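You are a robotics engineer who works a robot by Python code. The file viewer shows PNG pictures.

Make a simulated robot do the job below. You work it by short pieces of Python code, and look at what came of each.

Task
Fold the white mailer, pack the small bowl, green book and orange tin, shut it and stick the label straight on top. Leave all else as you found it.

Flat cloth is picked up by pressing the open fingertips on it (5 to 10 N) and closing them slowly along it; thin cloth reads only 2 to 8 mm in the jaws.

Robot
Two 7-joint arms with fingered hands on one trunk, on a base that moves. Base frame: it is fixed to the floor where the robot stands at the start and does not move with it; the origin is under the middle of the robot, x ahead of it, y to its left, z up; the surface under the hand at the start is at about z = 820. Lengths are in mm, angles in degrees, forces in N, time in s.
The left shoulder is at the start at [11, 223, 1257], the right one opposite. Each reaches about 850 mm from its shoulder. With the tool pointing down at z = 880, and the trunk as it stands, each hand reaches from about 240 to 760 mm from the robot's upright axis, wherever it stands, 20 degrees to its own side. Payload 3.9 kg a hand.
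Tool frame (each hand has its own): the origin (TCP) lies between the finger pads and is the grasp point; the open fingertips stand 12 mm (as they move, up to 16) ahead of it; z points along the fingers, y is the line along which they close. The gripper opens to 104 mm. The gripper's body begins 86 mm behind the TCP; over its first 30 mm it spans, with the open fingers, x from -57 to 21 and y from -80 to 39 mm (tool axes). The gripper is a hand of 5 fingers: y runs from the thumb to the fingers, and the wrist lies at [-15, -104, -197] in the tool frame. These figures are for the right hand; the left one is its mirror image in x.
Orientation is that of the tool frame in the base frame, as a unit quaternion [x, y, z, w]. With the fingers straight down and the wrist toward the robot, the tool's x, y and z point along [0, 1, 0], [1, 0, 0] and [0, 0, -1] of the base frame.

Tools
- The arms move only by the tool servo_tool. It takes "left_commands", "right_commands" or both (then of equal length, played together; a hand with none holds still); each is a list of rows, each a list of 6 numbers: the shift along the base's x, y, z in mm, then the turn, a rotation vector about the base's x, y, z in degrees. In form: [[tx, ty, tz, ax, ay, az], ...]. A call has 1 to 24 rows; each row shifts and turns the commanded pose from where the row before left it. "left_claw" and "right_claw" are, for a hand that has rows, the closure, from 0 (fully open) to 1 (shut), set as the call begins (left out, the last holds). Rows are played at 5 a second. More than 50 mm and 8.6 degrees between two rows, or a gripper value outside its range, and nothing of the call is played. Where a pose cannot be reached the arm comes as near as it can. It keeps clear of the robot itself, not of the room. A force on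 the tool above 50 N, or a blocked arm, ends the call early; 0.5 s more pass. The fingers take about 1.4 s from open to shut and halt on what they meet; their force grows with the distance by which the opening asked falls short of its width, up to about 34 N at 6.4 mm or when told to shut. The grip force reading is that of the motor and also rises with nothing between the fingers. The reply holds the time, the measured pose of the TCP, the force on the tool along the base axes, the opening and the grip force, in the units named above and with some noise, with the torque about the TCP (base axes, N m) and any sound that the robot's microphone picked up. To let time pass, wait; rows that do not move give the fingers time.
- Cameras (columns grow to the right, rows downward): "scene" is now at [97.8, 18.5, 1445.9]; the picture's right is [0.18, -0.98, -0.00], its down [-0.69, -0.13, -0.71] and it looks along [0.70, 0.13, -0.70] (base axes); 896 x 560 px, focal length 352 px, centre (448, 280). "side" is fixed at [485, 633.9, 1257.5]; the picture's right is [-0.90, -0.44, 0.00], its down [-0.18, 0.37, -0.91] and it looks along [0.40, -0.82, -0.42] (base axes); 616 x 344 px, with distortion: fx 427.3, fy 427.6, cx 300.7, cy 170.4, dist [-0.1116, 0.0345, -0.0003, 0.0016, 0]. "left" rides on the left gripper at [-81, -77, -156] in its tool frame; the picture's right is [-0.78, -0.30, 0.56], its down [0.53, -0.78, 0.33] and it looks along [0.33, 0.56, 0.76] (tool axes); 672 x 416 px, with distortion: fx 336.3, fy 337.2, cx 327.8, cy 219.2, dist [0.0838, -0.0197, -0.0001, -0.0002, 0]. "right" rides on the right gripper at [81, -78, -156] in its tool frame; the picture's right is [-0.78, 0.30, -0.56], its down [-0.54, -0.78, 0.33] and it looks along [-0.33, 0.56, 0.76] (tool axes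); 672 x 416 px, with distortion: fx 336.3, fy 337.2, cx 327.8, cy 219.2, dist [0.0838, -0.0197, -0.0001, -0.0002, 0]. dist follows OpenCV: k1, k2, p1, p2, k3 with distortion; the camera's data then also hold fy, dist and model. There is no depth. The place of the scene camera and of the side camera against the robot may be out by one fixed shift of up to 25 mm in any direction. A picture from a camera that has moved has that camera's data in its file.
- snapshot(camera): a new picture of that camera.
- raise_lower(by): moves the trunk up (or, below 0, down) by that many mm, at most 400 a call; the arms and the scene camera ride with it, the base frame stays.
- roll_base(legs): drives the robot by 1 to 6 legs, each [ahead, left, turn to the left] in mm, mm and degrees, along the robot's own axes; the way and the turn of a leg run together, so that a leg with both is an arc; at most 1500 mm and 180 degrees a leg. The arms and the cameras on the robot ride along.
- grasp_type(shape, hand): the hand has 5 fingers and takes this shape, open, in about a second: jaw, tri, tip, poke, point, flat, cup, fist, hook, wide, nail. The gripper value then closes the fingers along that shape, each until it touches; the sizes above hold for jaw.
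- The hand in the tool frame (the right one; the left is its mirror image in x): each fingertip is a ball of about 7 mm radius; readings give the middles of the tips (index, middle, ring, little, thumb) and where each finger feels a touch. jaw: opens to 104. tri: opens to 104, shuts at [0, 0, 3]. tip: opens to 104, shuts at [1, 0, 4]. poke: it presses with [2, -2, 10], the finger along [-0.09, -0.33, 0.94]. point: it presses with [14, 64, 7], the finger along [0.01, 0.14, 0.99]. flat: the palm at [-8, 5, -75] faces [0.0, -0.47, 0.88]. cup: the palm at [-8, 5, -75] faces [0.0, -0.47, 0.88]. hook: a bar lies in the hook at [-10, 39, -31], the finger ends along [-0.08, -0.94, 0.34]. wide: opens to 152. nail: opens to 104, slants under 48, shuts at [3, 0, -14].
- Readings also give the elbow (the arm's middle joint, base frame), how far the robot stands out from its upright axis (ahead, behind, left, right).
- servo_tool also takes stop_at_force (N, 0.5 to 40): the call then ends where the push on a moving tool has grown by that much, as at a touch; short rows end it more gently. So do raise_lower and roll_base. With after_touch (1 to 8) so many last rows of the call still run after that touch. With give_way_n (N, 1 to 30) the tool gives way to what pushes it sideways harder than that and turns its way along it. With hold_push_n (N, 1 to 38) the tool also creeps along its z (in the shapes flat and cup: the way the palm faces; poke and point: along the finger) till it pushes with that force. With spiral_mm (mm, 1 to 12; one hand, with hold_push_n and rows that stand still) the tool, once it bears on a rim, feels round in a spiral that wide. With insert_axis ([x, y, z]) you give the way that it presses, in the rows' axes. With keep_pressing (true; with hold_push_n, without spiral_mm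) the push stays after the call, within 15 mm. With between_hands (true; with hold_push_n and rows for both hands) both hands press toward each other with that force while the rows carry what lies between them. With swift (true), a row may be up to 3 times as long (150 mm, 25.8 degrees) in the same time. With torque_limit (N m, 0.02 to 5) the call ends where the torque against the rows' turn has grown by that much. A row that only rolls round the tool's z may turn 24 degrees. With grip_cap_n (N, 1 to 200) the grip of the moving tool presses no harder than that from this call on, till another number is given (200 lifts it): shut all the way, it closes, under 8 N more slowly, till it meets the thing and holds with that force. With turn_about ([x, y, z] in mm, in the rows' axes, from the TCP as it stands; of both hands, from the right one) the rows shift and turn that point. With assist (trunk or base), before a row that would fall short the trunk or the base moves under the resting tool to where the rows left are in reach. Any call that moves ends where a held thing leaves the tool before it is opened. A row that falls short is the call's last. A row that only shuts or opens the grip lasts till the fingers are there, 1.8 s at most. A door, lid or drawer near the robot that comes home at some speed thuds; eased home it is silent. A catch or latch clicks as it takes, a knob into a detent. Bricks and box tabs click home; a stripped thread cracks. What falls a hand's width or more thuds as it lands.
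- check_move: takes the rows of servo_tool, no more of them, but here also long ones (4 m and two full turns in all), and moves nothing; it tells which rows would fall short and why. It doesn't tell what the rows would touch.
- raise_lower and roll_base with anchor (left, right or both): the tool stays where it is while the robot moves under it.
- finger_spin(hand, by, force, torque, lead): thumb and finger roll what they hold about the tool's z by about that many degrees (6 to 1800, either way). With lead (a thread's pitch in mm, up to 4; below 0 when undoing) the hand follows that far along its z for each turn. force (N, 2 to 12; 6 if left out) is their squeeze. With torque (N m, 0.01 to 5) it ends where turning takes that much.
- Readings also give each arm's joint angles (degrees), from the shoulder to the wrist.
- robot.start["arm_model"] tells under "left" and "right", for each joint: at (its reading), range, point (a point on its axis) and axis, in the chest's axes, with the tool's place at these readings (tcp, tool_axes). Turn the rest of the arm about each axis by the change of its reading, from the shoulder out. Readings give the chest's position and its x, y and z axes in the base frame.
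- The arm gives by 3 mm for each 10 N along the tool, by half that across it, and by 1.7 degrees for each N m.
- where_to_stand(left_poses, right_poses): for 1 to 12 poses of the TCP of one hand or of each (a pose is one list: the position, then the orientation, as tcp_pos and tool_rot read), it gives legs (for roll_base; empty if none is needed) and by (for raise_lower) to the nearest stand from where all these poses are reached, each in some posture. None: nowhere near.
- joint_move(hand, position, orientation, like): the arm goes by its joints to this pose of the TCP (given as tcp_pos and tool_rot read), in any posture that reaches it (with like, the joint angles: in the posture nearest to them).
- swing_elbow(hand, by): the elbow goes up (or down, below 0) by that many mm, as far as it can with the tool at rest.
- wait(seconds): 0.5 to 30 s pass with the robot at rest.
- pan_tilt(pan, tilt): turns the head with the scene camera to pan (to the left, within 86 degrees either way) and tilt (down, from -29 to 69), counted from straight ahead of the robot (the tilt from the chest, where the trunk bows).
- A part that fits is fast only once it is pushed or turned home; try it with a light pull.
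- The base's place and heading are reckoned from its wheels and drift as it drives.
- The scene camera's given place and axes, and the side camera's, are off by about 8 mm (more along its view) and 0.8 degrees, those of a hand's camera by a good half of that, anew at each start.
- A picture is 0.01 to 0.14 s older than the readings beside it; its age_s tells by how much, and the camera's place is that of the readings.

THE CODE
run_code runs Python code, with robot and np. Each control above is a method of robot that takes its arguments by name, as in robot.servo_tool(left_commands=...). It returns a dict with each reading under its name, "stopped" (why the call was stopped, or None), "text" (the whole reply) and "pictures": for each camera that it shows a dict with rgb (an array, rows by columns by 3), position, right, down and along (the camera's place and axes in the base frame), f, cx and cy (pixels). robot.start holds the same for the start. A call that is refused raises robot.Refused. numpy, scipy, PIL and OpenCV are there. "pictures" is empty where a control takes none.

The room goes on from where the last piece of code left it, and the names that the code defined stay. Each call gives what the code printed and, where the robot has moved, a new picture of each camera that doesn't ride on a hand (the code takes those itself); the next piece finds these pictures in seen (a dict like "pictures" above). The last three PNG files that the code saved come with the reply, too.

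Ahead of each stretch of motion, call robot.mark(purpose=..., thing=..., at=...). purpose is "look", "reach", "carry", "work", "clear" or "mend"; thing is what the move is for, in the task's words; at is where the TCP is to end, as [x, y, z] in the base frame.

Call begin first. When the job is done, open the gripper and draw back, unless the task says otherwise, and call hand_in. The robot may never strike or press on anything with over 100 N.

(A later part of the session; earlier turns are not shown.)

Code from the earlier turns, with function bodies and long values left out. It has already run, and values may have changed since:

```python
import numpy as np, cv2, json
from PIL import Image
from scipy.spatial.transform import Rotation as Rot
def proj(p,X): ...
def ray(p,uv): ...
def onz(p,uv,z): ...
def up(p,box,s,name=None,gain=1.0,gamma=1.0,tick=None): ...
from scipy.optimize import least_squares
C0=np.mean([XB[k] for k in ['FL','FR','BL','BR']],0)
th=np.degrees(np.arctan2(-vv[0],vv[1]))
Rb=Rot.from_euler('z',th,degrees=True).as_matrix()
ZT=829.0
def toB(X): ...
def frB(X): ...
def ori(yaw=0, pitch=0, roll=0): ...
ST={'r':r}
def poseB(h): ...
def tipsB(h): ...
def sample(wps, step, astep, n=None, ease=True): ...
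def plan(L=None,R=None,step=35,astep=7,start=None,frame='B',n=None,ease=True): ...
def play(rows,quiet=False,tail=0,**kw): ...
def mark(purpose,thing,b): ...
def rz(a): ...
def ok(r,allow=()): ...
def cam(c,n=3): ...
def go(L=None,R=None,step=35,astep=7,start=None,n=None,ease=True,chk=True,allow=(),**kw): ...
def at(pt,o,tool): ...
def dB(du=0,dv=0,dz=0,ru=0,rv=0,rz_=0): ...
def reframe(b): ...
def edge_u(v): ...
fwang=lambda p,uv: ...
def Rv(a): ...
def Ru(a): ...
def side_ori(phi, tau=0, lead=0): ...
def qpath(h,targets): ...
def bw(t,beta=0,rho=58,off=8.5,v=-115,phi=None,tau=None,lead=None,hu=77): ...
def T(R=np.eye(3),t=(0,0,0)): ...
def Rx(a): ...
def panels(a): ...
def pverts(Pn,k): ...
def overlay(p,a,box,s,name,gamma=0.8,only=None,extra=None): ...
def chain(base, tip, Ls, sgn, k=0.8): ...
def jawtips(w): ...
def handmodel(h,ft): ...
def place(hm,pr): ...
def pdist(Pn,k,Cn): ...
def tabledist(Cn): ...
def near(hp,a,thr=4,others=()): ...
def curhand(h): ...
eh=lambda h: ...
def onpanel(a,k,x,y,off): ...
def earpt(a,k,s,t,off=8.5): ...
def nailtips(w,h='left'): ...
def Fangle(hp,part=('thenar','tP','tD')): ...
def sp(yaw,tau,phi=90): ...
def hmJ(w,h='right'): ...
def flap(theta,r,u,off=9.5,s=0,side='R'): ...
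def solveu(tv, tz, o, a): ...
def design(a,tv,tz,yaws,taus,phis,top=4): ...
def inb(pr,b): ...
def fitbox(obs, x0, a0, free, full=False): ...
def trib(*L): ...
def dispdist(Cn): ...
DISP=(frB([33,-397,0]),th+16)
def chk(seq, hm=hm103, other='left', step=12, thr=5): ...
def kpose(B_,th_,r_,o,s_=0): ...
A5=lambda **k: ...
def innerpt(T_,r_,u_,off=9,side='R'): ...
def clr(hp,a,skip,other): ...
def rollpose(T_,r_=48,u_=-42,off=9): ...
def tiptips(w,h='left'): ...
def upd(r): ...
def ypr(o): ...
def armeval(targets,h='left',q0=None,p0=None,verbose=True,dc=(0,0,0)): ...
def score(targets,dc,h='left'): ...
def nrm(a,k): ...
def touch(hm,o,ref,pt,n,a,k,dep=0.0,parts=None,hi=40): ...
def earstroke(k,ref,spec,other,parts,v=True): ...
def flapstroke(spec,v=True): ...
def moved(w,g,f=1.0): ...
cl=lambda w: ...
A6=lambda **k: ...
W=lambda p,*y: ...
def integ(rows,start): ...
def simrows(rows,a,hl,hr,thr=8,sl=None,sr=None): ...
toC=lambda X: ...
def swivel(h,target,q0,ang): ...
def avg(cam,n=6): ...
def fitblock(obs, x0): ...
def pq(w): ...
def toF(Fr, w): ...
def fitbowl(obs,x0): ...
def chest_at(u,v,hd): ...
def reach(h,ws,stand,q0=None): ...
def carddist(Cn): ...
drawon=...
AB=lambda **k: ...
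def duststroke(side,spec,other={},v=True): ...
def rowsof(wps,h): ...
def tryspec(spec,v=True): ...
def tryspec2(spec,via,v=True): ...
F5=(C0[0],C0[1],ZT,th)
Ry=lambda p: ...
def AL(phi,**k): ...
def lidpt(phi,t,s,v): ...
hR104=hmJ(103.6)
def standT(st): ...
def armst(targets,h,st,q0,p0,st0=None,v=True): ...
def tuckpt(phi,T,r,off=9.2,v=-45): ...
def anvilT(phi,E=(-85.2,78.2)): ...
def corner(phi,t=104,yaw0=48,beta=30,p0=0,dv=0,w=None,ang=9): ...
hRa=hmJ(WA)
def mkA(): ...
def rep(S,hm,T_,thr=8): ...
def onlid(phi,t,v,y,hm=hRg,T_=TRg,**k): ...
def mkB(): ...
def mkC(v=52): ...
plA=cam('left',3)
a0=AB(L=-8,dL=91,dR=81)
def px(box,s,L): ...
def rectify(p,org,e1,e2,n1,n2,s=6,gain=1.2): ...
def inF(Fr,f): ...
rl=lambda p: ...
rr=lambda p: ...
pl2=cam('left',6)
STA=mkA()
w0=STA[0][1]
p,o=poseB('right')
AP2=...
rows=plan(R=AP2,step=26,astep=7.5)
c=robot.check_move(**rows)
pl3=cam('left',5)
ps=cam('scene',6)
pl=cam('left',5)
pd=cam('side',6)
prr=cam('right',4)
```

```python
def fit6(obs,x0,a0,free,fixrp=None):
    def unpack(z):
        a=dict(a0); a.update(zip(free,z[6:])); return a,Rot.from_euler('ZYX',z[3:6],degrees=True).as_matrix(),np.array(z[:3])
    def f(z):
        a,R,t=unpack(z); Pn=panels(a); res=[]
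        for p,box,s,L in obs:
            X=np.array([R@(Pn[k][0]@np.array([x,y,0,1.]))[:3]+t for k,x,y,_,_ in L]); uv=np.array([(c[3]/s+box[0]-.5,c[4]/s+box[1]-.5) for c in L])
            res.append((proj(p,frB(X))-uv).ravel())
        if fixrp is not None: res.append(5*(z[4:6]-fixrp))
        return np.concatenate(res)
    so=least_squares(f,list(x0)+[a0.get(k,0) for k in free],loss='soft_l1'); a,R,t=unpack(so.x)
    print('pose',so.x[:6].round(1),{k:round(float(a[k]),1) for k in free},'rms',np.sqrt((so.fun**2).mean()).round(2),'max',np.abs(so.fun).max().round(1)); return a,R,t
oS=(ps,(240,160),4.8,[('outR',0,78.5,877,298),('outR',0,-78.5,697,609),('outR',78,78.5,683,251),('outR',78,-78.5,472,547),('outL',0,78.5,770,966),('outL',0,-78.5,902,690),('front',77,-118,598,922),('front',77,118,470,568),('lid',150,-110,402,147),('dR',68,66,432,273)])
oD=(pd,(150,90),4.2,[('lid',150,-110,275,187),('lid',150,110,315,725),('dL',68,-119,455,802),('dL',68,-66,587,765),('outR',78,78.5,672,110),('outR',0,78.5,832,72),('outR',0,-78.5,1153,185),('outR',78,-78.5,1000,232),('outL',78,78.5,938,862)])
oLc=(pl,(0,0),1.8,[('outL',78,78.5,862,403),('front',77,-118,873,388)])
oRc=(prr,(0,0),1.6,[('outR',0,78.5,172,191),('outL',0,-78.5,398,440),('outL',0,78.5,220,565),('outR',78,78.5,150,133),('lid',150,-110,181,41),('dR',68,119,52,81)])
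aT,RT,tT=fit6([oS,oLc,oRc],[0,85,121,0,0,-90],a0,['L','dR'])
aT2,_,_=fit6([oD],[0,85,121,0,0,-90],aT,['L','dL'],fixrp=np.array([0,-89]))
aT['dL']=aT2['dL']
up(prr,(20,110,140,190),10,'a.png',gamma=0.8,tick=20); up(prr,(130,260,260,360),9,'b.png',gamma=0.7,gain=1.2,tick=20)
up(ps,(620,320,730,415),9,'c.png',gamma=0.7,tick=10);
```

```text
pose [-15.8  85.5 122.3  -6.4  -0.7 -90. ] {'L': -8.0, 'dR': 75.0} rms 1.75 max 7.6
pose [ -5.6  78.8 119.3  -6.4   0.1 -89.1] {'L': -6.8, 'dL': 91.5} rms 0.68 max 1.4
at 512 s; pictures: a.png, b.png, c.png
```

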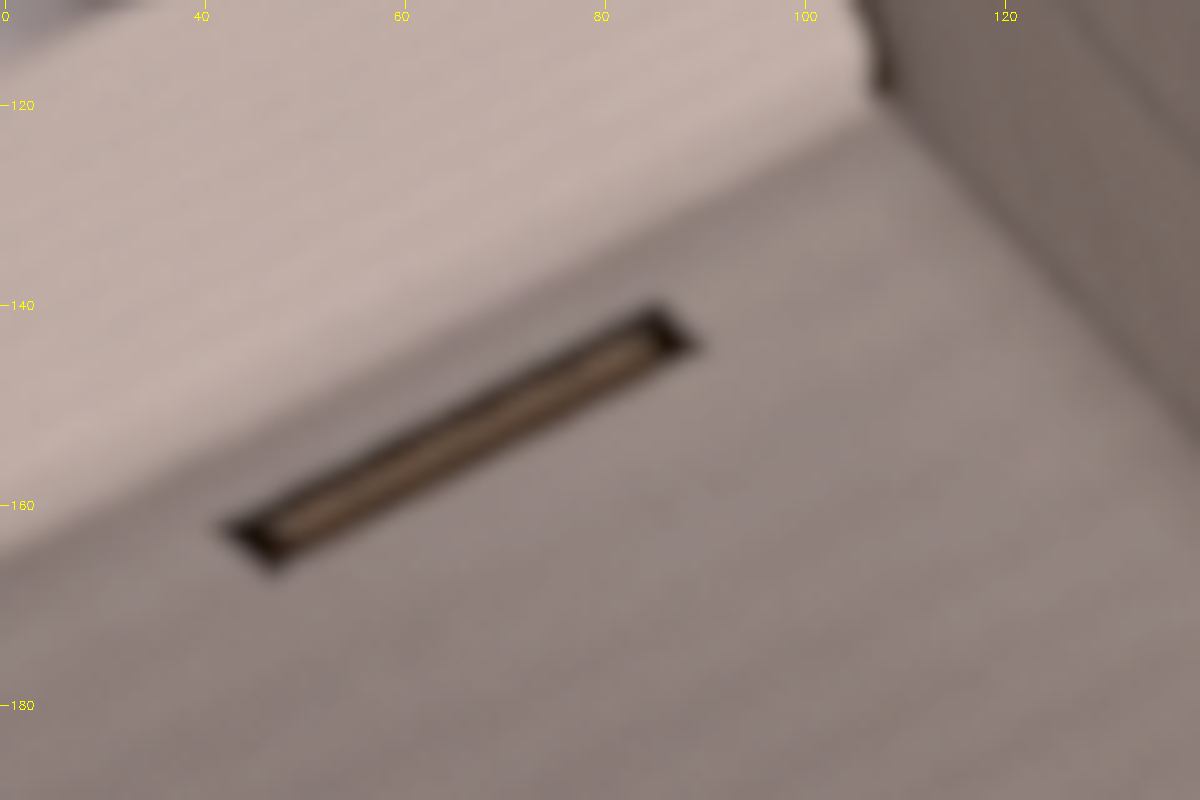

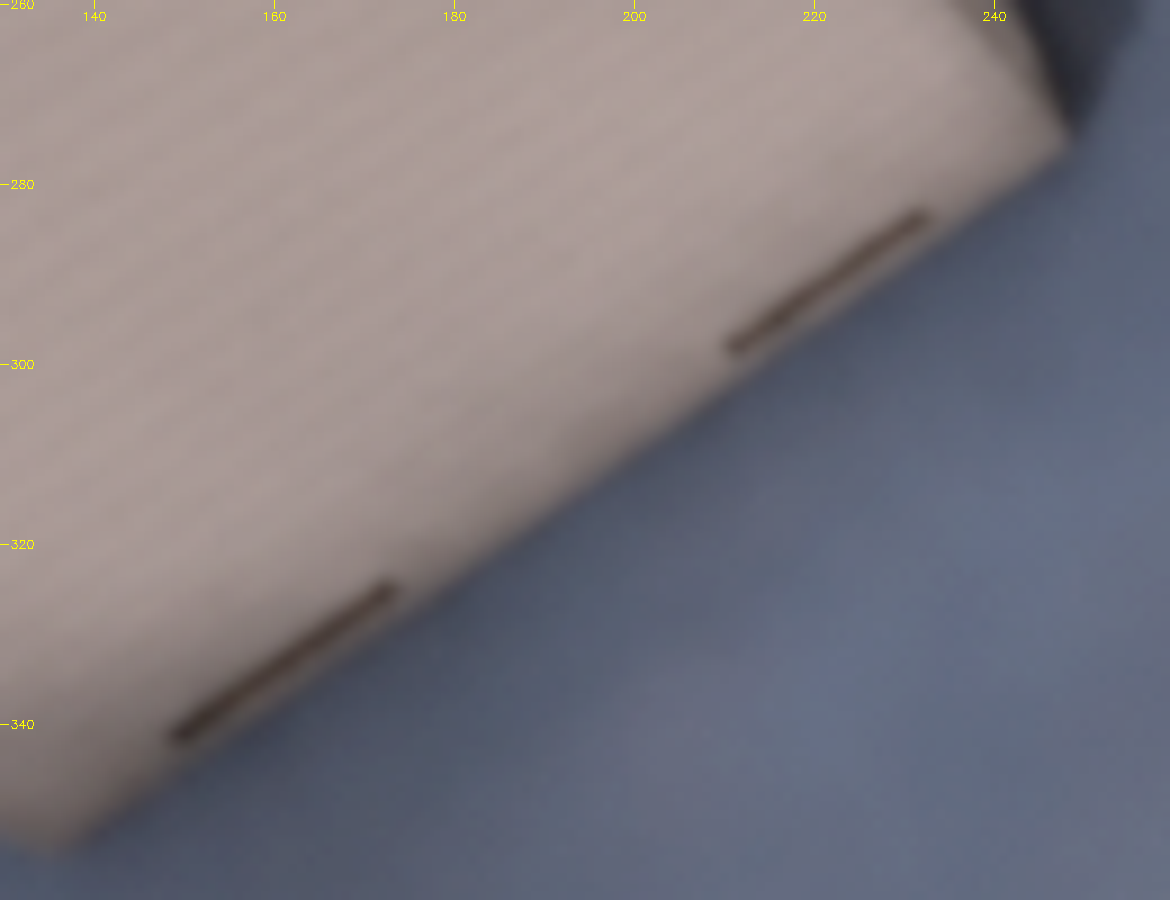

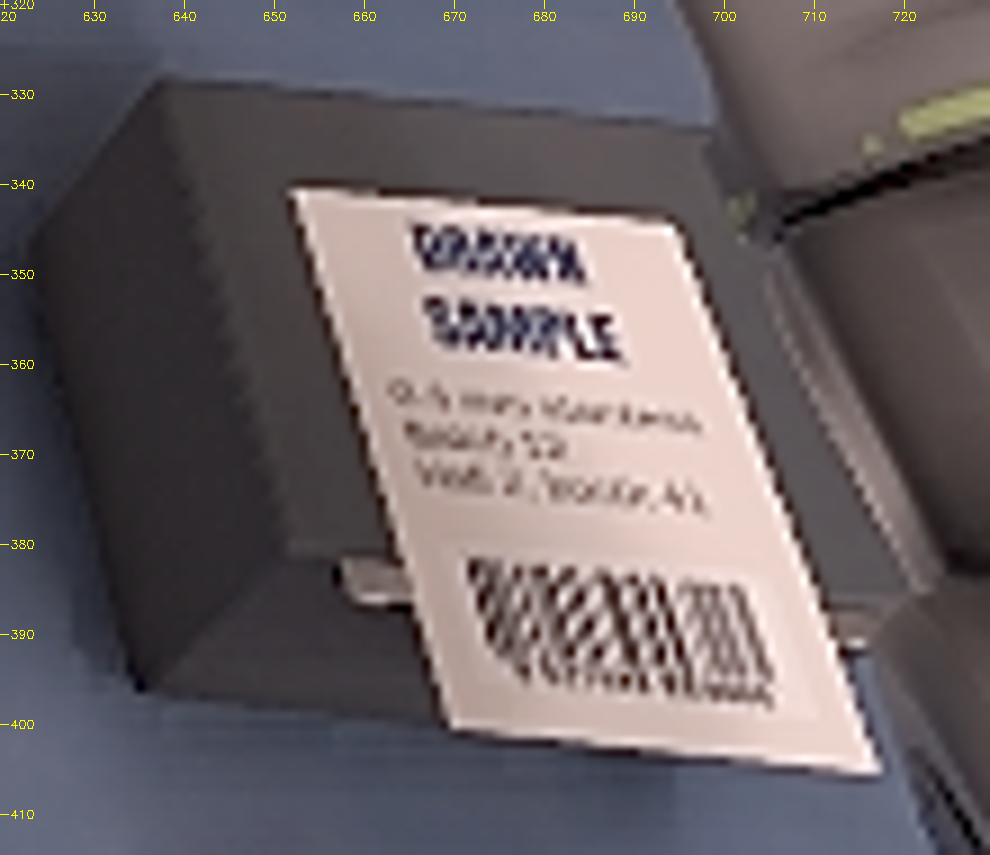

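```python
d=px((620,320),9,[(138,690),(30,245),(160,75),(283,555),(712,130)])
print('disp bottom',toB(onz(ps,d[:2],ZT)).round().tolist())
for z in (70,75,80): print(z,'disp top',toB(onz(ps,d[2:],ZT+z)).round().tolist(),'label',toB(onz(ps,px((620,320),9,[(290,188),(675,225),(882,774),(452,727)]),ZT+z+1)).round(1).tolist())
print('table edge',toB(onz(ps,px((240,160),4.8,[(35,845),(560,960),(1050,1070)]),ZT)).round().tolist(),toB(onz(pl,px((0,0),1.8,[(665,5),(900,305),(1205,690)]),ZT)).round().tolist())
print('old DISP',toB(DISP[0]).round(),DISP[1]-th)
tobox=lambda X,R=RT,t=tT:(np.array(X)-t)@R
hp=curhand('left'); print('L in box frame',near((tobox(hp[0]),hp[1],hp[2]),aT,thr=25)); print(tobox(tipsB('left')).round())
p,o=poseB('left'); print('touch',tobox(p+o@np.array([-17.6,39.9,-56.4])).round())
def onbox(p,uv,zb):
    t,v=ray(p,uv); t=tobox(toB(t)); v=v@Rb@RT; s=(zb-t[2])/v[:,2]; return (t+v*s[:,None]).round()
print('bowl rim',onbox(pl,px((0,0),1.8,[(445,270),(685,112)]),5),'foot',onbox(pl,px((0,0),1.8,[(548,333),(690,240)]),31))
print('tin',onbox(pl,px((0,0),1.8,[(686,325),(548,396)]),26),'book',onbox(pl,px((0,0),1.8,[(727,273)]),11))
def drawbox(p,a,R,t,box,s,name,only=None,gamma=0.7):
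    Pn=panels(a); drawon(p,[pverts(Pn,k)@R.T+t for k in Pn if not only or k in only],box,s,name,gamma=gamma)
drawbox(ps,aT,RT,tT,(260,170,460,380),5,'a.png',only=['base','outR','front','lid','dR','tuck'])
drawbox(prr,aT,RT,tT,(0,0,400,416),2.4,'b.png',only=['base','outR','back','lid','dR'])
```

```text
disp bottom [[-64.0, -361.0, 0.0], [42.0, -349.0, 0.0]]
70 disp top [[44.0, -350.0, 70.0], [-66.0, -360.0, 70.0], [55.0, -464.0, 70.0]] label [[19.7, -373.3, 71.0], [28.1, -450.5, 71.0], [-87.4, -461.9, 71.0], [-95.5, -385.7, 71.0]]
75 disp top [[40.0, -348.0, 75.0], [-69.0, -358.0, 75.0], [51.0, -461.0, 75.0]] label [[16.1, -370.6, 76.0], [24.4, -447.2, 76.0], [-90.1, -458.5, 76.0], [-98.1, -382.9, 76.0]]
80 disp top [[36.0, -346.0, 80.0], [-72.0, -355.0, 80.0], [48.0, -457.0, 80.0]] label [[12.5, -368.0, 81.0], [20.7, -443.9, 81.0], [-92.8, -455.1, 81.0], [-100.7, -380.2, 81.0]]
table edge [[-107.0, 432.0, 0.0], [-108.0, 184.0, 0.0], [-111.0, -28.0, 0.0]] [[-112.0, -79.0, 0.0], [-110.0, 149.0, 0.0], [-107.0, 268.0, 0.0]]
old DISP [ -66. -361.    0.] 6.089881112720679
L in box frame dR:{wrist: 9, J6: -27}
[[ -3.  69.  39.]
 [ 13.  71.  39.]
 [ 30.  68.  41.]
 [ 45.  48.  46.]
 [-11.  70. 156.]]
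touch [-16.  10.  57.]
bowl rim [[ 21.  38.   5.]
 [-74.  43.   5.]] foot [[  1.  65.  31.]
 [-58.  63.  31.]]
tin [[-36. 108.  26.]
 [ 31. 105.  26.]] book [[-57. 112.  11.]]
at 512 s; pictures: a.png, b.png
```

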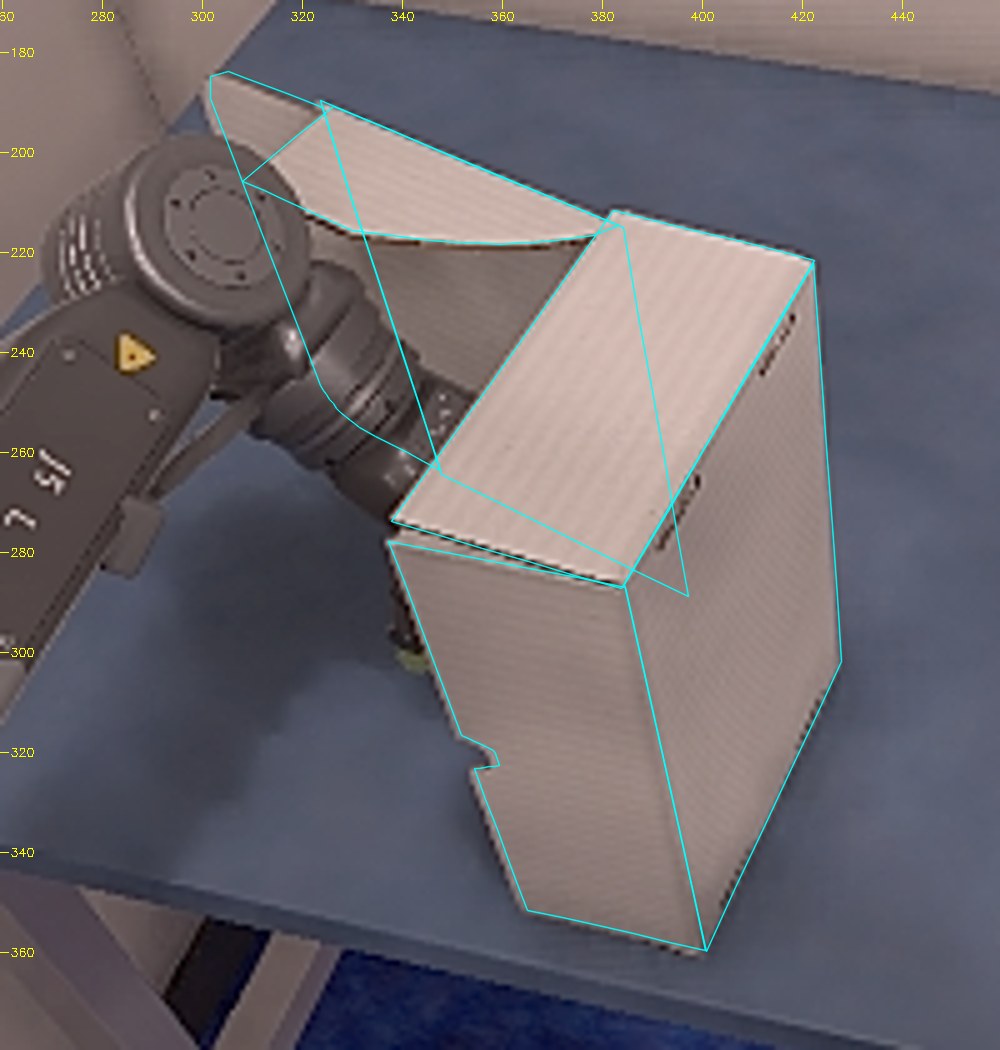

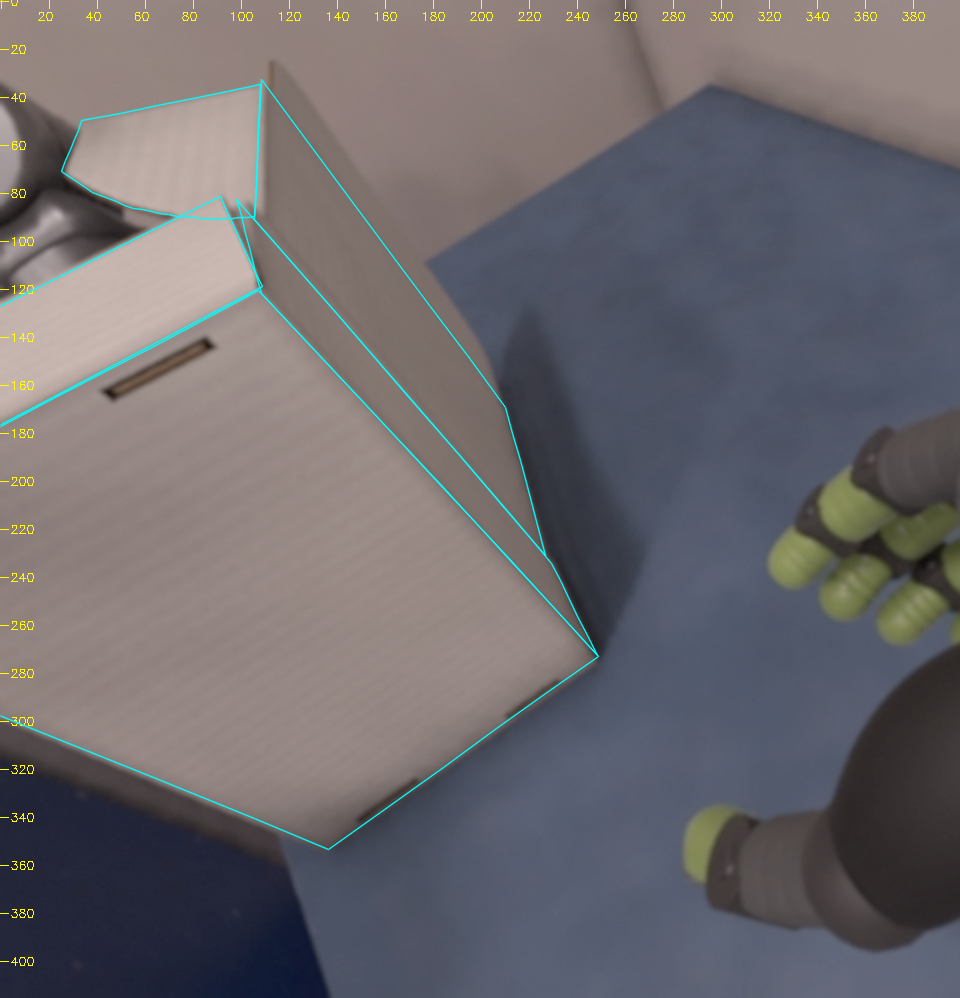

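```python
DISP=(frB([-66,-360,0]),th+6.0); TABLE=(frB([-110,0,0]),th-0.5)
PIV=np.array([0,121.,0]); P0=RT@PIV+tT; P0[2]=0; print('pivot',P0.round(1))
def G(theta):
    f=min(theta/40,1); R=rz(-6.4+6.4*f)@Rot.from_euler('X',theta-90,degrees=True).as_matrix(); p=P0+np.array([14,34,0])*f; return R,p-R@PIV
def inB(theta,w): R,t=G(theta); return (R@w[0]+t,R@w[1])
def outB(theta,w): R,t=G(theta); return (R.T@(w[0]-t),R.T@w[1])
def nearG(hp,theta,thr=6,others=()):
    R,t=G(theta); Cn=(hp[0]-t)@R; Pn=panels(aT); out=[]
    for k in Pn:
        d=pdist(Pn,k,Cn)-hp[1]; parts={}
        for i in np.where(d<thr)[0]: parts[hp[2][i]]=min(parts.get(hp[2][i],99),round(d[i]))
        if parts: out.append(f'{k}:{parts}')
    dd=(dispdist(hp[0])-hp[1]).min()
    return ' '.join(out).replace("'","")+' '+near(hp,None,thr=thr,others=others)+(' disp %.0f'%dd if dd<30 else '')
WT=80; hRt=hmJ(WT); TRt=jawtips(WT)
oG=ori(90,90,0); THB=np.array([-18,-104,-8.]); GRb=at(THB,oG,TRt[4]); Lb=outB(0,poseB('left'))
GR=inB(0,GRb); print('grip',GR[0].round(),ypr(GR[1]),(TRt@GRb[1].T+GRb[0]).round().tolist())
print('closed',nearG(place(hRt,GR),0,others=[curhand('left')])); print('open',nearG(place(hR104,GR),0,thr=14,others=[curhand('left')]))
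AG=[W((50,-30,258),52,0,28),W((-10,70,272),74,0,8),(GR[0]+[0,-2,42],GR[1]),GR]
for w in sample([poseB('right')]+AG,20,7):
    s_=nearG(place(hR104,w),0,thr=10,others=[curhand('left')])
    if s_.strip(): print(w[0].round(),s_)
TH1=[8,16,24,32,40]; R1=[inB(t,GRb) for t in TH1]; L1=[inB(t,Lb) for t in TH1]
print([(w[0].round().tolist(),ypr(w[1]).tolist()) for w in (R1[-1],L1[-1])])
print(robot.check_move(**rowsof(AG+R1,'right'))['text'][:300]); print(robot.check_move(**rowsof(L1,'left'))['text'][:300])
x,y,hd=ST['r']['robot x, y, heading']; st=np.r_[toB([x,y,ZT])[:2],hd-th]
armst(L1,'left',st,ST['r']['left_joint angles'],poseB('left')); armst(AG+R1[-1:],'right',st,ST['r']['right_joint angles'],poseB('right'));
```

```text
pivot [-14.4  85.4   0. ]
grip [-28. 127. 227.] [84. -0. -0.] [[-24.0, -103.0, 86.0], [-7.0, -102.0, 87.0], [10.0, -106.0, 87.0], [25.0, -123.0, 86.0], [-18.0, -104.0, -8.0]]
closed base:{tD: 0} eFR:{iM: 5, iD: 5} eBR:{lD: 5} outR:{iM: 0, iD: 0, mM: 4, mD: 4, rM: 4, rD: 4, lD: -1, tD: 3} stripR:{iM: 0, iD: 0, mM: 4, mD: 2, rM: 4, rD: 2, lD: -1} inR:{iM: 2, iD: 0, mM: 5, mD: 2, rD: 2, lD: 3, tD: 5} 
open base:{tP: 11, tD: 10} eFR:{iM: 8, iD: 8} outR:{iP: 13, iM: 2, iD: 4, mM: 7, mD: 8, rM: 8, rD: 8, lD: 10, tP: 11, tD: 10} stripR:{iP: 13, iM: 2, iD: 3, mM: 7, mD: 8, rM: 8, rD: 8, lD: 10} inR:{iM: 5, iD: 5, mM: 9, mD: 9, rM: 11, rD: 10, lD: 13} 
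[-28. 126. 237.] outR:{iM: 6, iD: 6, mM: 10, mD: 9, rD: 10} stripR:{iM: 6, iD: 6, mM: 10, mD: 9, rD: 10} inR:{iD: 8} 
[-28. 127. 227.] eFR:{iM: 8, iD: 8} outR:{iM: 2, iD: 4, mM: 7, mD: 8, rM: 8, rD: 8, lD: 10} stripR:{iM: 2, iD: 3, mM: 7, mD: 8, rM: 8, rD: 8, lD: 10} inR:{iM: 5, iD: 5, mM: 9, mD: 9, rD: 10} 
[([-18.0, 3.0, 199.0], [90.0, 40.0, -0.0]), ([-5.0, 159.0, 105.0], [-82.0, -39.0, 5.0])]
every row is in reach
right fingertips at the last pose, as now bent (base frame): [[616.0, 1.0, 1041.0], [632.0, -4.0, 1041.0], [647.0, -12.0, 1045.0], [658.0, -23.0, 1054.0], [603.0, -53.0, 996.0]]
every row is in reach
left fingertips at the last pose, as now bent (base frame): [[660.0, 71.0, 886.0], [677.0, 69.0, 887.0], [693.0, 62.0, 890.0], [704.0, 49.0, 908.0], [684.0, 160.0, 962.0]]
[ -8. 181.  68.] [-89.  -7.   1.] q [  31.   40.  -25.   82. -105.   88.  108.] err 0 cart 77 el [-293.  324.  248.] J6 [  2. 261. 277.] axis 589
[ -8. 177.  80.] [-87. -15.   2.] q [  36.   44.  -35.   87. -108.   86.  117.] err 0 cart 99 el [-283.  336.  270.] J6 [ -2. 228. 297.] axis 567
[ -8. 172.  90.] [-85. -23.   3.] q [  42.   45.  -44.   91. -112.   86.  126.] err 0 cart 122 el [-267.  339.  288.] J6 [ -4. 192. 313.] axis 545
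[ -7. 166.  98.] [-84. -31.   4.] q [  49.   44.  -54.   92. -116.   89.  134.] err 0 cart 146 el [-247.  334.  304.] J6 [ -4. 155. 321.] axis 526
[ -5. 159. 105.] [-82. -39.   5.] q [  55.   42.  -63.   92. -120.   92.  141.] err 0 cart 170 el [-225.  321.  318.] J6 [ -2. 116. 324.] axis 510
[ 50. -30. 258.] [52. -0. 28.] q [ 66.   7. -50.  66.  81. -75.  -0.] err 0  el [-159. -356.  337.] J6 [  69. -177.  425.] axis 538
[-10.  70. 272.] [74.  0.  8.] q [ 76.  -3. -66.  69.  80. -71.  -8.] err 0  el [-143. -296.  386.] J6 [  2. -42. 465.] axis 469
[-28. 125. 269.] [84. -0. -0.] q [ 79. -11. -71.  64.  80. -67. -15.] err 0  el [-146. -251.  403.] J6 [-25.  19. 466.] axis 455
[-28. 127. 227.] [84. -0. -0.] q [ 76. -11. -75.  64.  79. -63. -16.] err 0  el [-149. -252.  386.] J6 [-25.  21. 424.] axis 456
[-18.   3. 199.] [90. 40. -0.] q [ 45.  15. -52.  81. 107. -51. -65.] err 0  el [-229. -402.  243.] J6 [  -3. -203.  283.] axis 472
at 512 s; pictures: scene, side
```

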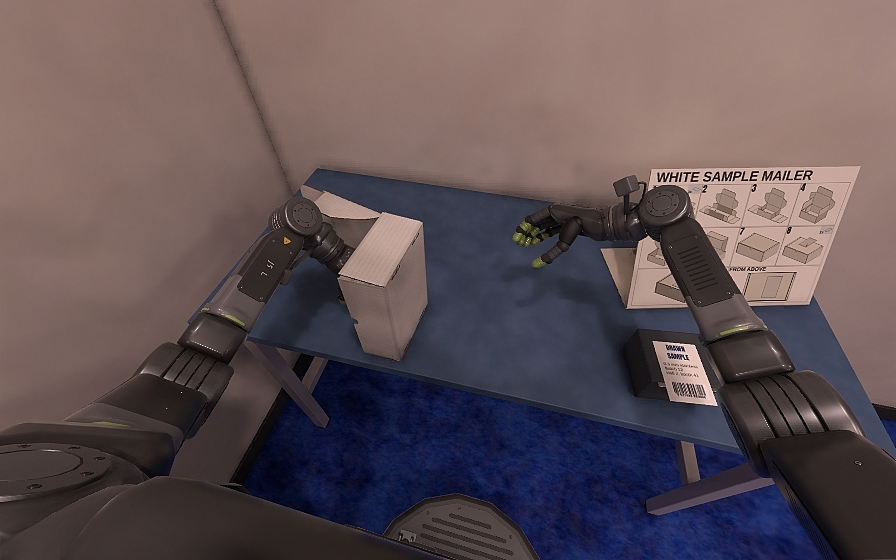

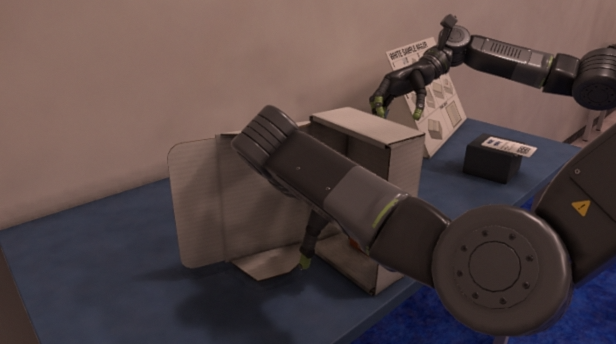

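```python
AG=[W((50,-30,258),52,0,28),W((-10,72,274),74,0,8),(GR[0]+[0,3,38],GR[1])]
mark('mend','white mailer',GR[0])
r=go(R=AG,step=34,astep=7.5,right_claw=0.0)
prr=cam('right',3); ps=cam('scene',3); pl=cam('left',2)
drawbox(prr,aT,RT,tT,(0,0,672,416),1.8,'a.png',only=['base','outR','stripR','front'])
drawbox(ps,aT,RT,tT,(260,120,500,380),4,'b.png',only=['base','outR','front'])
up(pl,(0,0,672,416),1.5,'c.png',gamma=0.6,gain=1.2); print(tobox(tipsB('right')).round())
```

```text
t 515.0 stopped None
l B [ -8.1 182.2  54.8] ypr [-89.9   1.   -0.2] F [-0.4  0.2  0.4] M [ 0.02  0.01 -0.02] w 96.5 g 0.0 jaw
r B [-27.1 130.8 265.8] ypr [83.7  0.1  0.1] F [-0.4  0.3 -0.3] M [ 0.   -0.01  0.02] w 102.8 g 0.0 jaw
  | left_still pressing with: 22
  | left_touch: [[-16.5, 40.5, -56.1], -, -, -, -]
  | right joints allow a turn about the tool's z of: [80.0, -30.0]
  | stops so far: 2
[[ -21. -140.  101.]
 [  -3. -139.  103.]
 [  14. -144.  102.]
 [  28. -162.  101.]
 [ -14. -141.  -16.]]
at 517 s; pictures: scene, side, a.png, b.png, c.png
```

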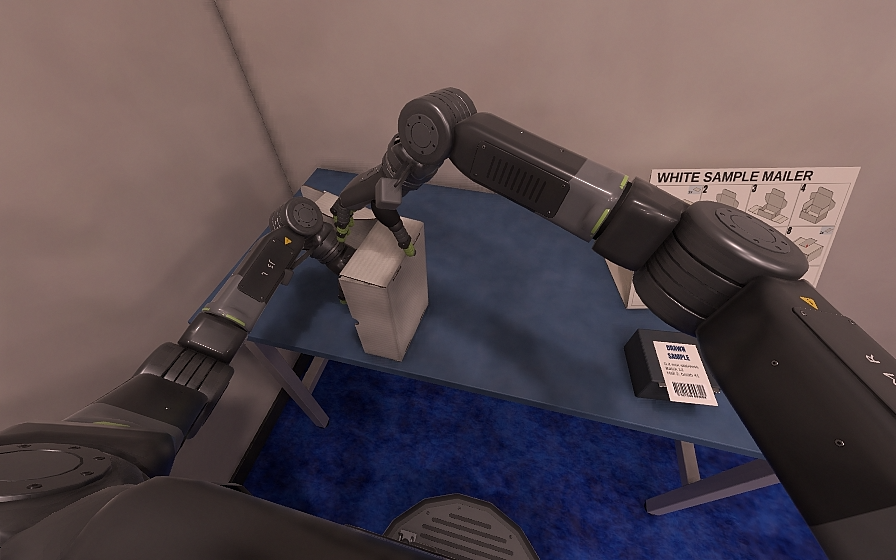

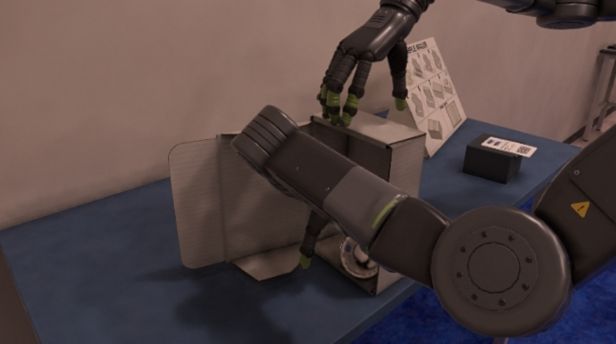

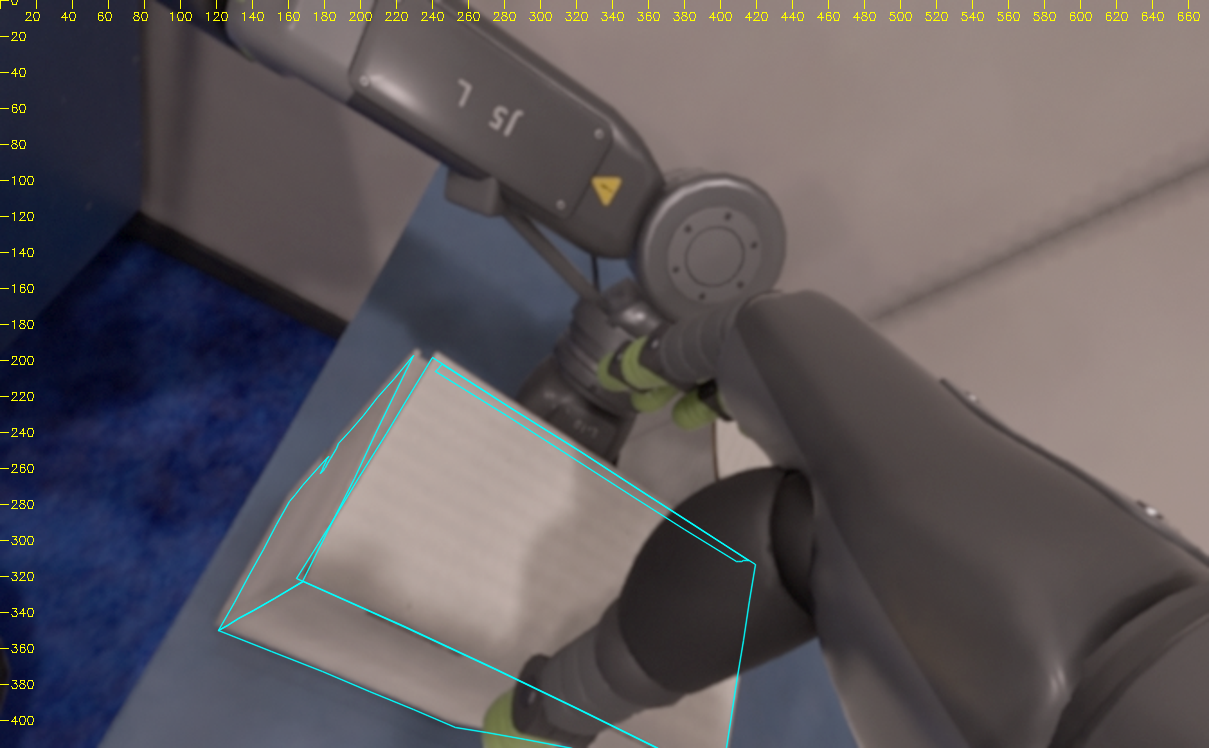

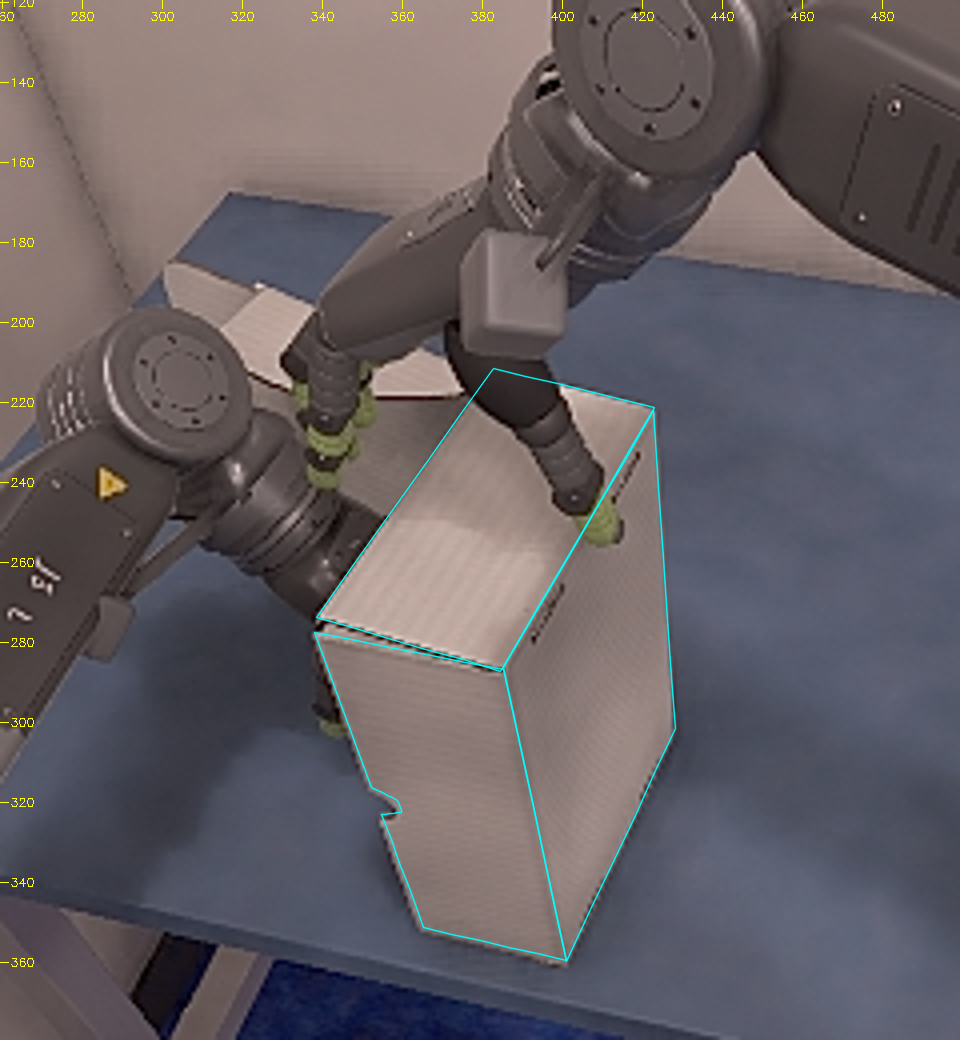

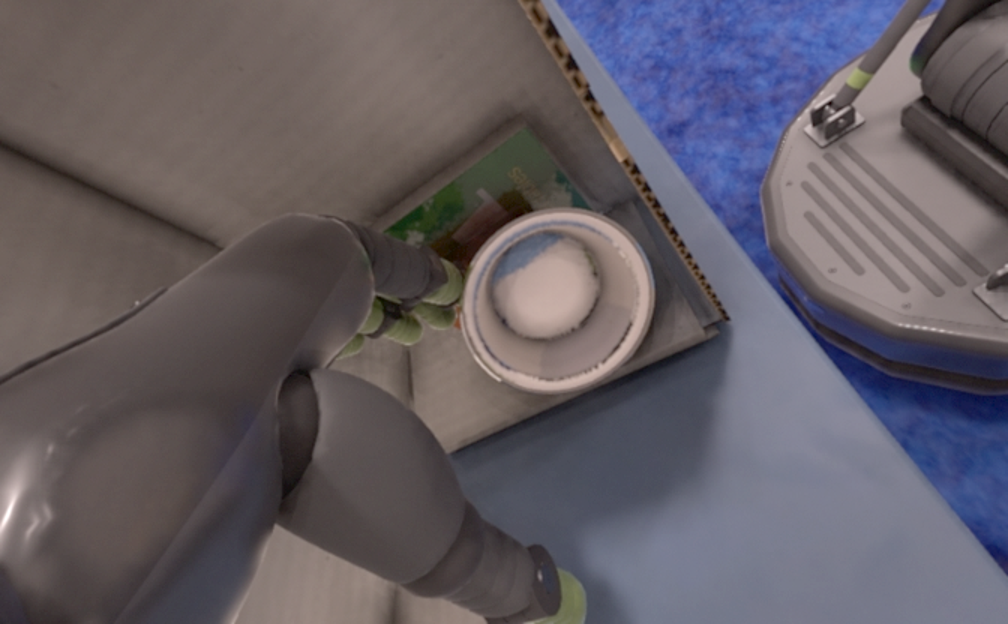

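```python
p1=robot.snapshot(camera='left'); pl=cam('left',4); pd=cam('side',5)
print(p1.get('time'),[k for k in p1 if k!='pictures'][:8])
im=up(pl,(220,60,520,320),4,'a.png',gamma=0.65,gain=1.2,tick=20)
up(pd,(300,200,420,310),9,'b.png',gamma=0.55,gain=1.3,tick=10);
```

```text
None ['stopped', 'text', 'taken']
at 521 s; pictures: a.png, b.png
```

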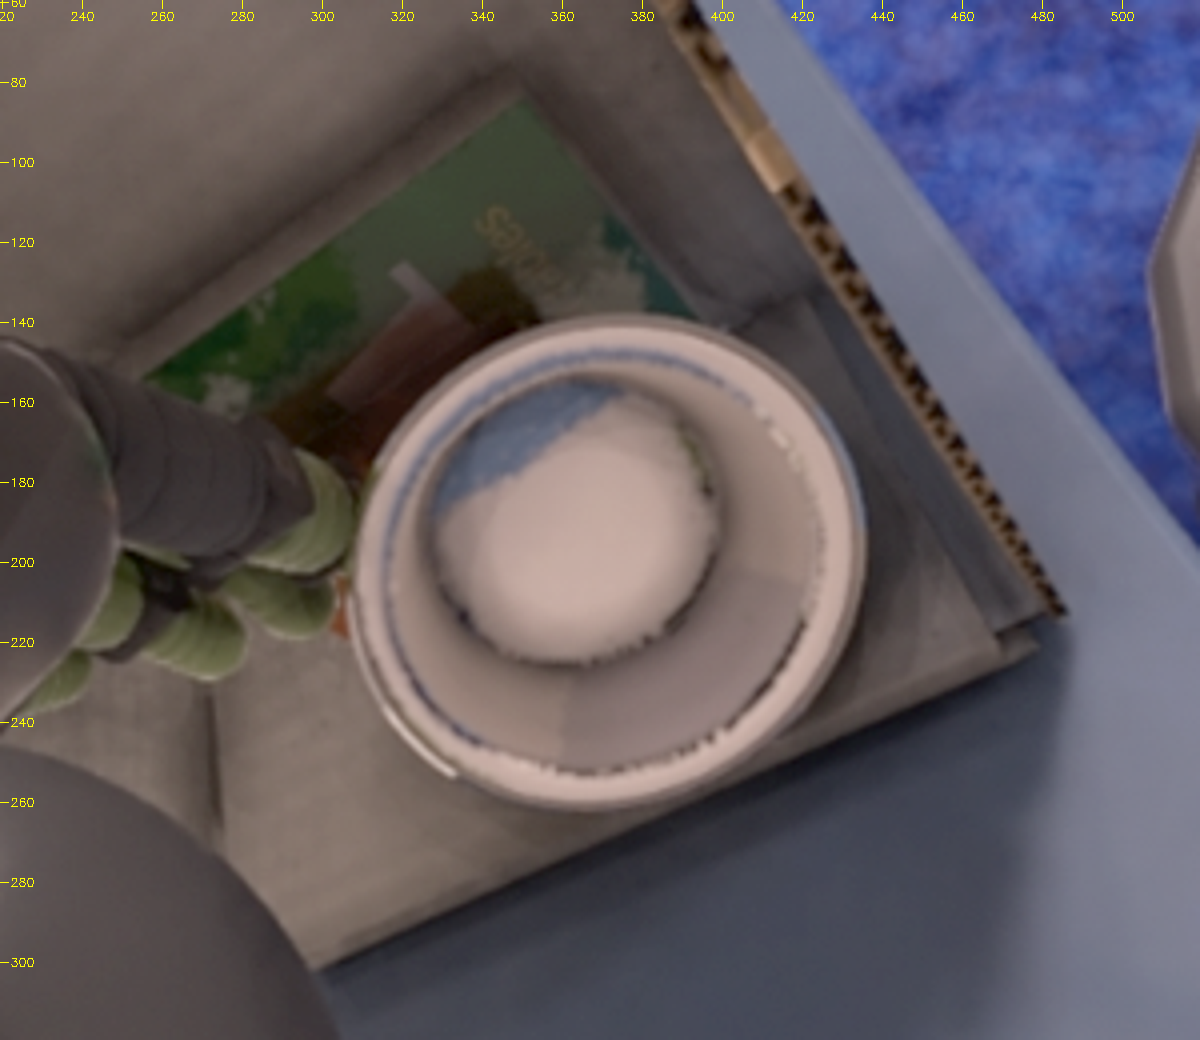

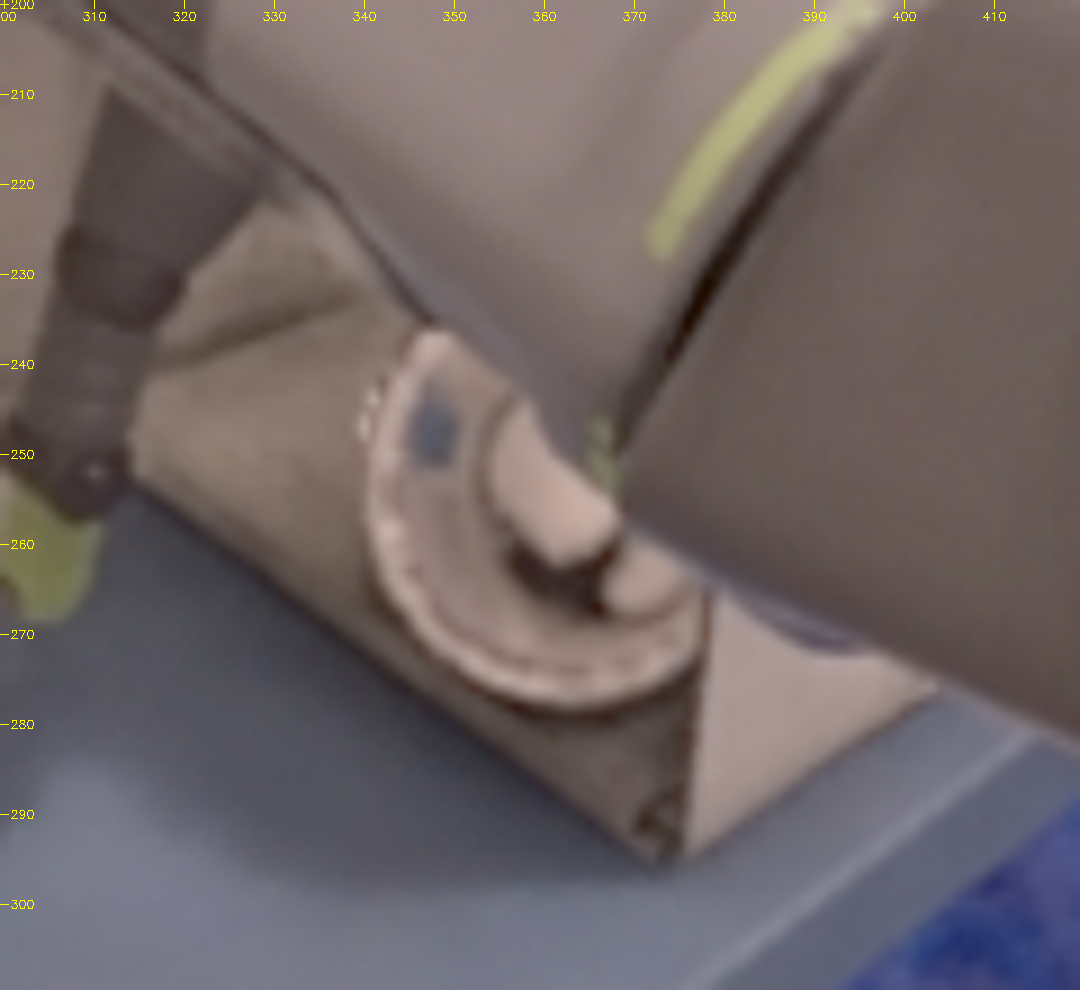

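```python
def fitcircle(obs,x0,T=None):
    def circ3(z,n=120):
        R=Rot.from_euler('ZY',z[3:5],degrees=True).as_matrix(); t=np.linspace(0,2*np.pi,n); return z[:3]+z[5]*np.c_[np.cos(t),np.sin(t),0*t]@R.T,R[:,2]
    def f(z):
        X,_=circ3(z,500); res=[]
        for p,uv in obs:
            q=proj(p,frB(X)); res+=[np.linalg.norm(q-np.array(u),axis=1).min() for u in uv]
        return np.array(res)
    so=least_squares(f,x0,diff_step=1e-2); X,n=circ3(so.x); print('centre',so.x[:3].round(1),'normal',n.round(2),'r %.1f'%so.x[5],'rms %.2f'%np.sqrt((so.fun**2).mean())); return so.x,X,n
uvL=px((220,60),4,[(620,314),(760,352),(845,445),(866,545),(830,680),(730,778),(600,811),(460,778),(380,700),(350,600),(375,470),(470,365)])
z,XB,nB=fitcircle([(pl,uvL)],np.array([-45,135,45,100,45,42.]))
for r0 in (38,42,46):
    def g(zz):
        R=Rot.from_euler('ZY',zz[3:5],degrees=True).as_matrix(); t=np.linspace(0,2*np.pi,500); X=zz[:3]+r0*np.c_[np.cos(t),np.sin(t),0*t]@R.T; q=proj(pl,frB(X)); return [np.linalg.norm(q-np.array(u),axis=1).min() for u in uvL]
    so=least_squares(g,z[:5],diff_step=1e-2); R=Rot.from_euler('ZY',so.x[3:5],degrees=True).as_matrix(); t=np.linspace(0,2*np.pi,100); X=so.x[:3]+r0*np.c_[np.cos(t),np.sin(t),0*t]@R.T; Xb=tobox(X)
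    print(r0,'box centre',tobox(so.x[:3]).round(),'n',(R[:,2]@RT).round(2),'lowest',Xb[Xb[:,1].argmax()].round(),'rearmost',Xb[Xb[:,0].argmax()].round(),'front',Xb[Xb[:,0].argmin()].round())
hp=curhand('left'); print(tobox(hp[0][:11]).round())
```

```text
centre [-44.9 156.7  55.1] normal [-0.19  0.81  0.55] r 35.3 rms 0.45
38 box centre [-34.  78.  61.] n [-0.27 -0.55  0.79] lowest [-41. 109.  80.] rearmost [ 3. 72. 69.] front [-70.  83.  51.]
42 box centre [-28.  94.  50.] n [-0.26 -0.54  0.8 ] lowest [-36. 130.  71.] rearmost [12. 88. 59.] front [-69. 100.  40.]
46 box centre [-23. 112.  39.] n [-0.24 -0.55  0.8 ] lowest [-31. 150.  63.] rearmost [ 22. 104.  48.] front [-67. 118.  29.]
[[ -6. -13.  73.]
 [ -6.   2.  68.]
 [ -5.  16.  62.]
 [ -5.  31.  57.]
 [ -5.  31.  57.]
 [ -5.  39.  54.]
 [ -4.  46.  51.]
 [ -4.  54.  48.]
 [ -4.  54.  48.]
 [ -4.  62.  45.]
 [ -4.  71.  42.]]
at 521 s; pictures: none, as the robot has not moved
```

```python
mark('mend','white mailer',GR[0])
g=(GR[0]+[-1,2.5,0],GR[1])
r=go(R=[g],step=12,astep=5)
r=ok(play({'right_commands':[dB(0,-1,0),dB(0,-0.5,0),dB(),dB(),dB()]},right_claw=cl(68),grip_cap_n=9))
print(tobox(tipsB('right')).round())
prr=cam('right',2); pl=cam('left',2)
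drawbox(prr,aT,RT,tT,(0,0,672,416),1.6,'a.png',only=['base','outR','stripR','front'])
up(pl,(0,0,672,416),1.5,'c.png',gamma=0.6,gain=1.2);
```

```text
t 522.3 stopped None
l B [ -8.1 182.5  54.9] ypr [-89.9   1.   -0.2] F [-0.5  0.7 -0.3] M [ 0.03  0.03 -0.01] w 98.2 g 0.0 jaw
r B [-28.  126.9 228. ] ypr [83.4  0.3 -0.2] F [0.2 0.2 0. ] M [0.03 0.   0.01] w 102.8 g 0.1 jaw
  | left_still pressing with: 22
  | right joints allow a turn about the tool's z of: [80.0, -30.0]
  | stops so far: 2
t 525.1 stopped None
l B [ -8.  182.7  54.7] ypr [-89.9   1.   -0.2] F [ 0.3 -0.2 -0.5] M [-0.02 -0.04 -0.03] w 98.2 g 0.0 jaw
r B [-29.1 126.1 228.4] ypr [83.6  0.3 -0.2] F [-0.   0.9  0.1] M [0.07 0.06 0.02] w 74.5 g 9.3 jaw
  | left_mean force: [0.16, 0.15, -0.03]
  | left_still pressing with: 22
  | right_mean force: [-0.1, 0.13, 0.23]
  | right_touch: [[6.4, 41.4, -13.7], -, [-28.1, 39.9, -9.7], [-42.9, 39.7, -14.0], [1.0, -39.6, 2.6]]
  | right joints allow a turn about the tool's z of: [80.0, -30.0]
  | stops so far: 2
[[ -23. -102.   80.]
 [  -5. -102.   81.]
 [  12. -106.   80.]
 [  26. -119.   83.]
 [ -17. -102.   -6.]]
at 526 s; pictures: scene, side, a.png, c.png
```

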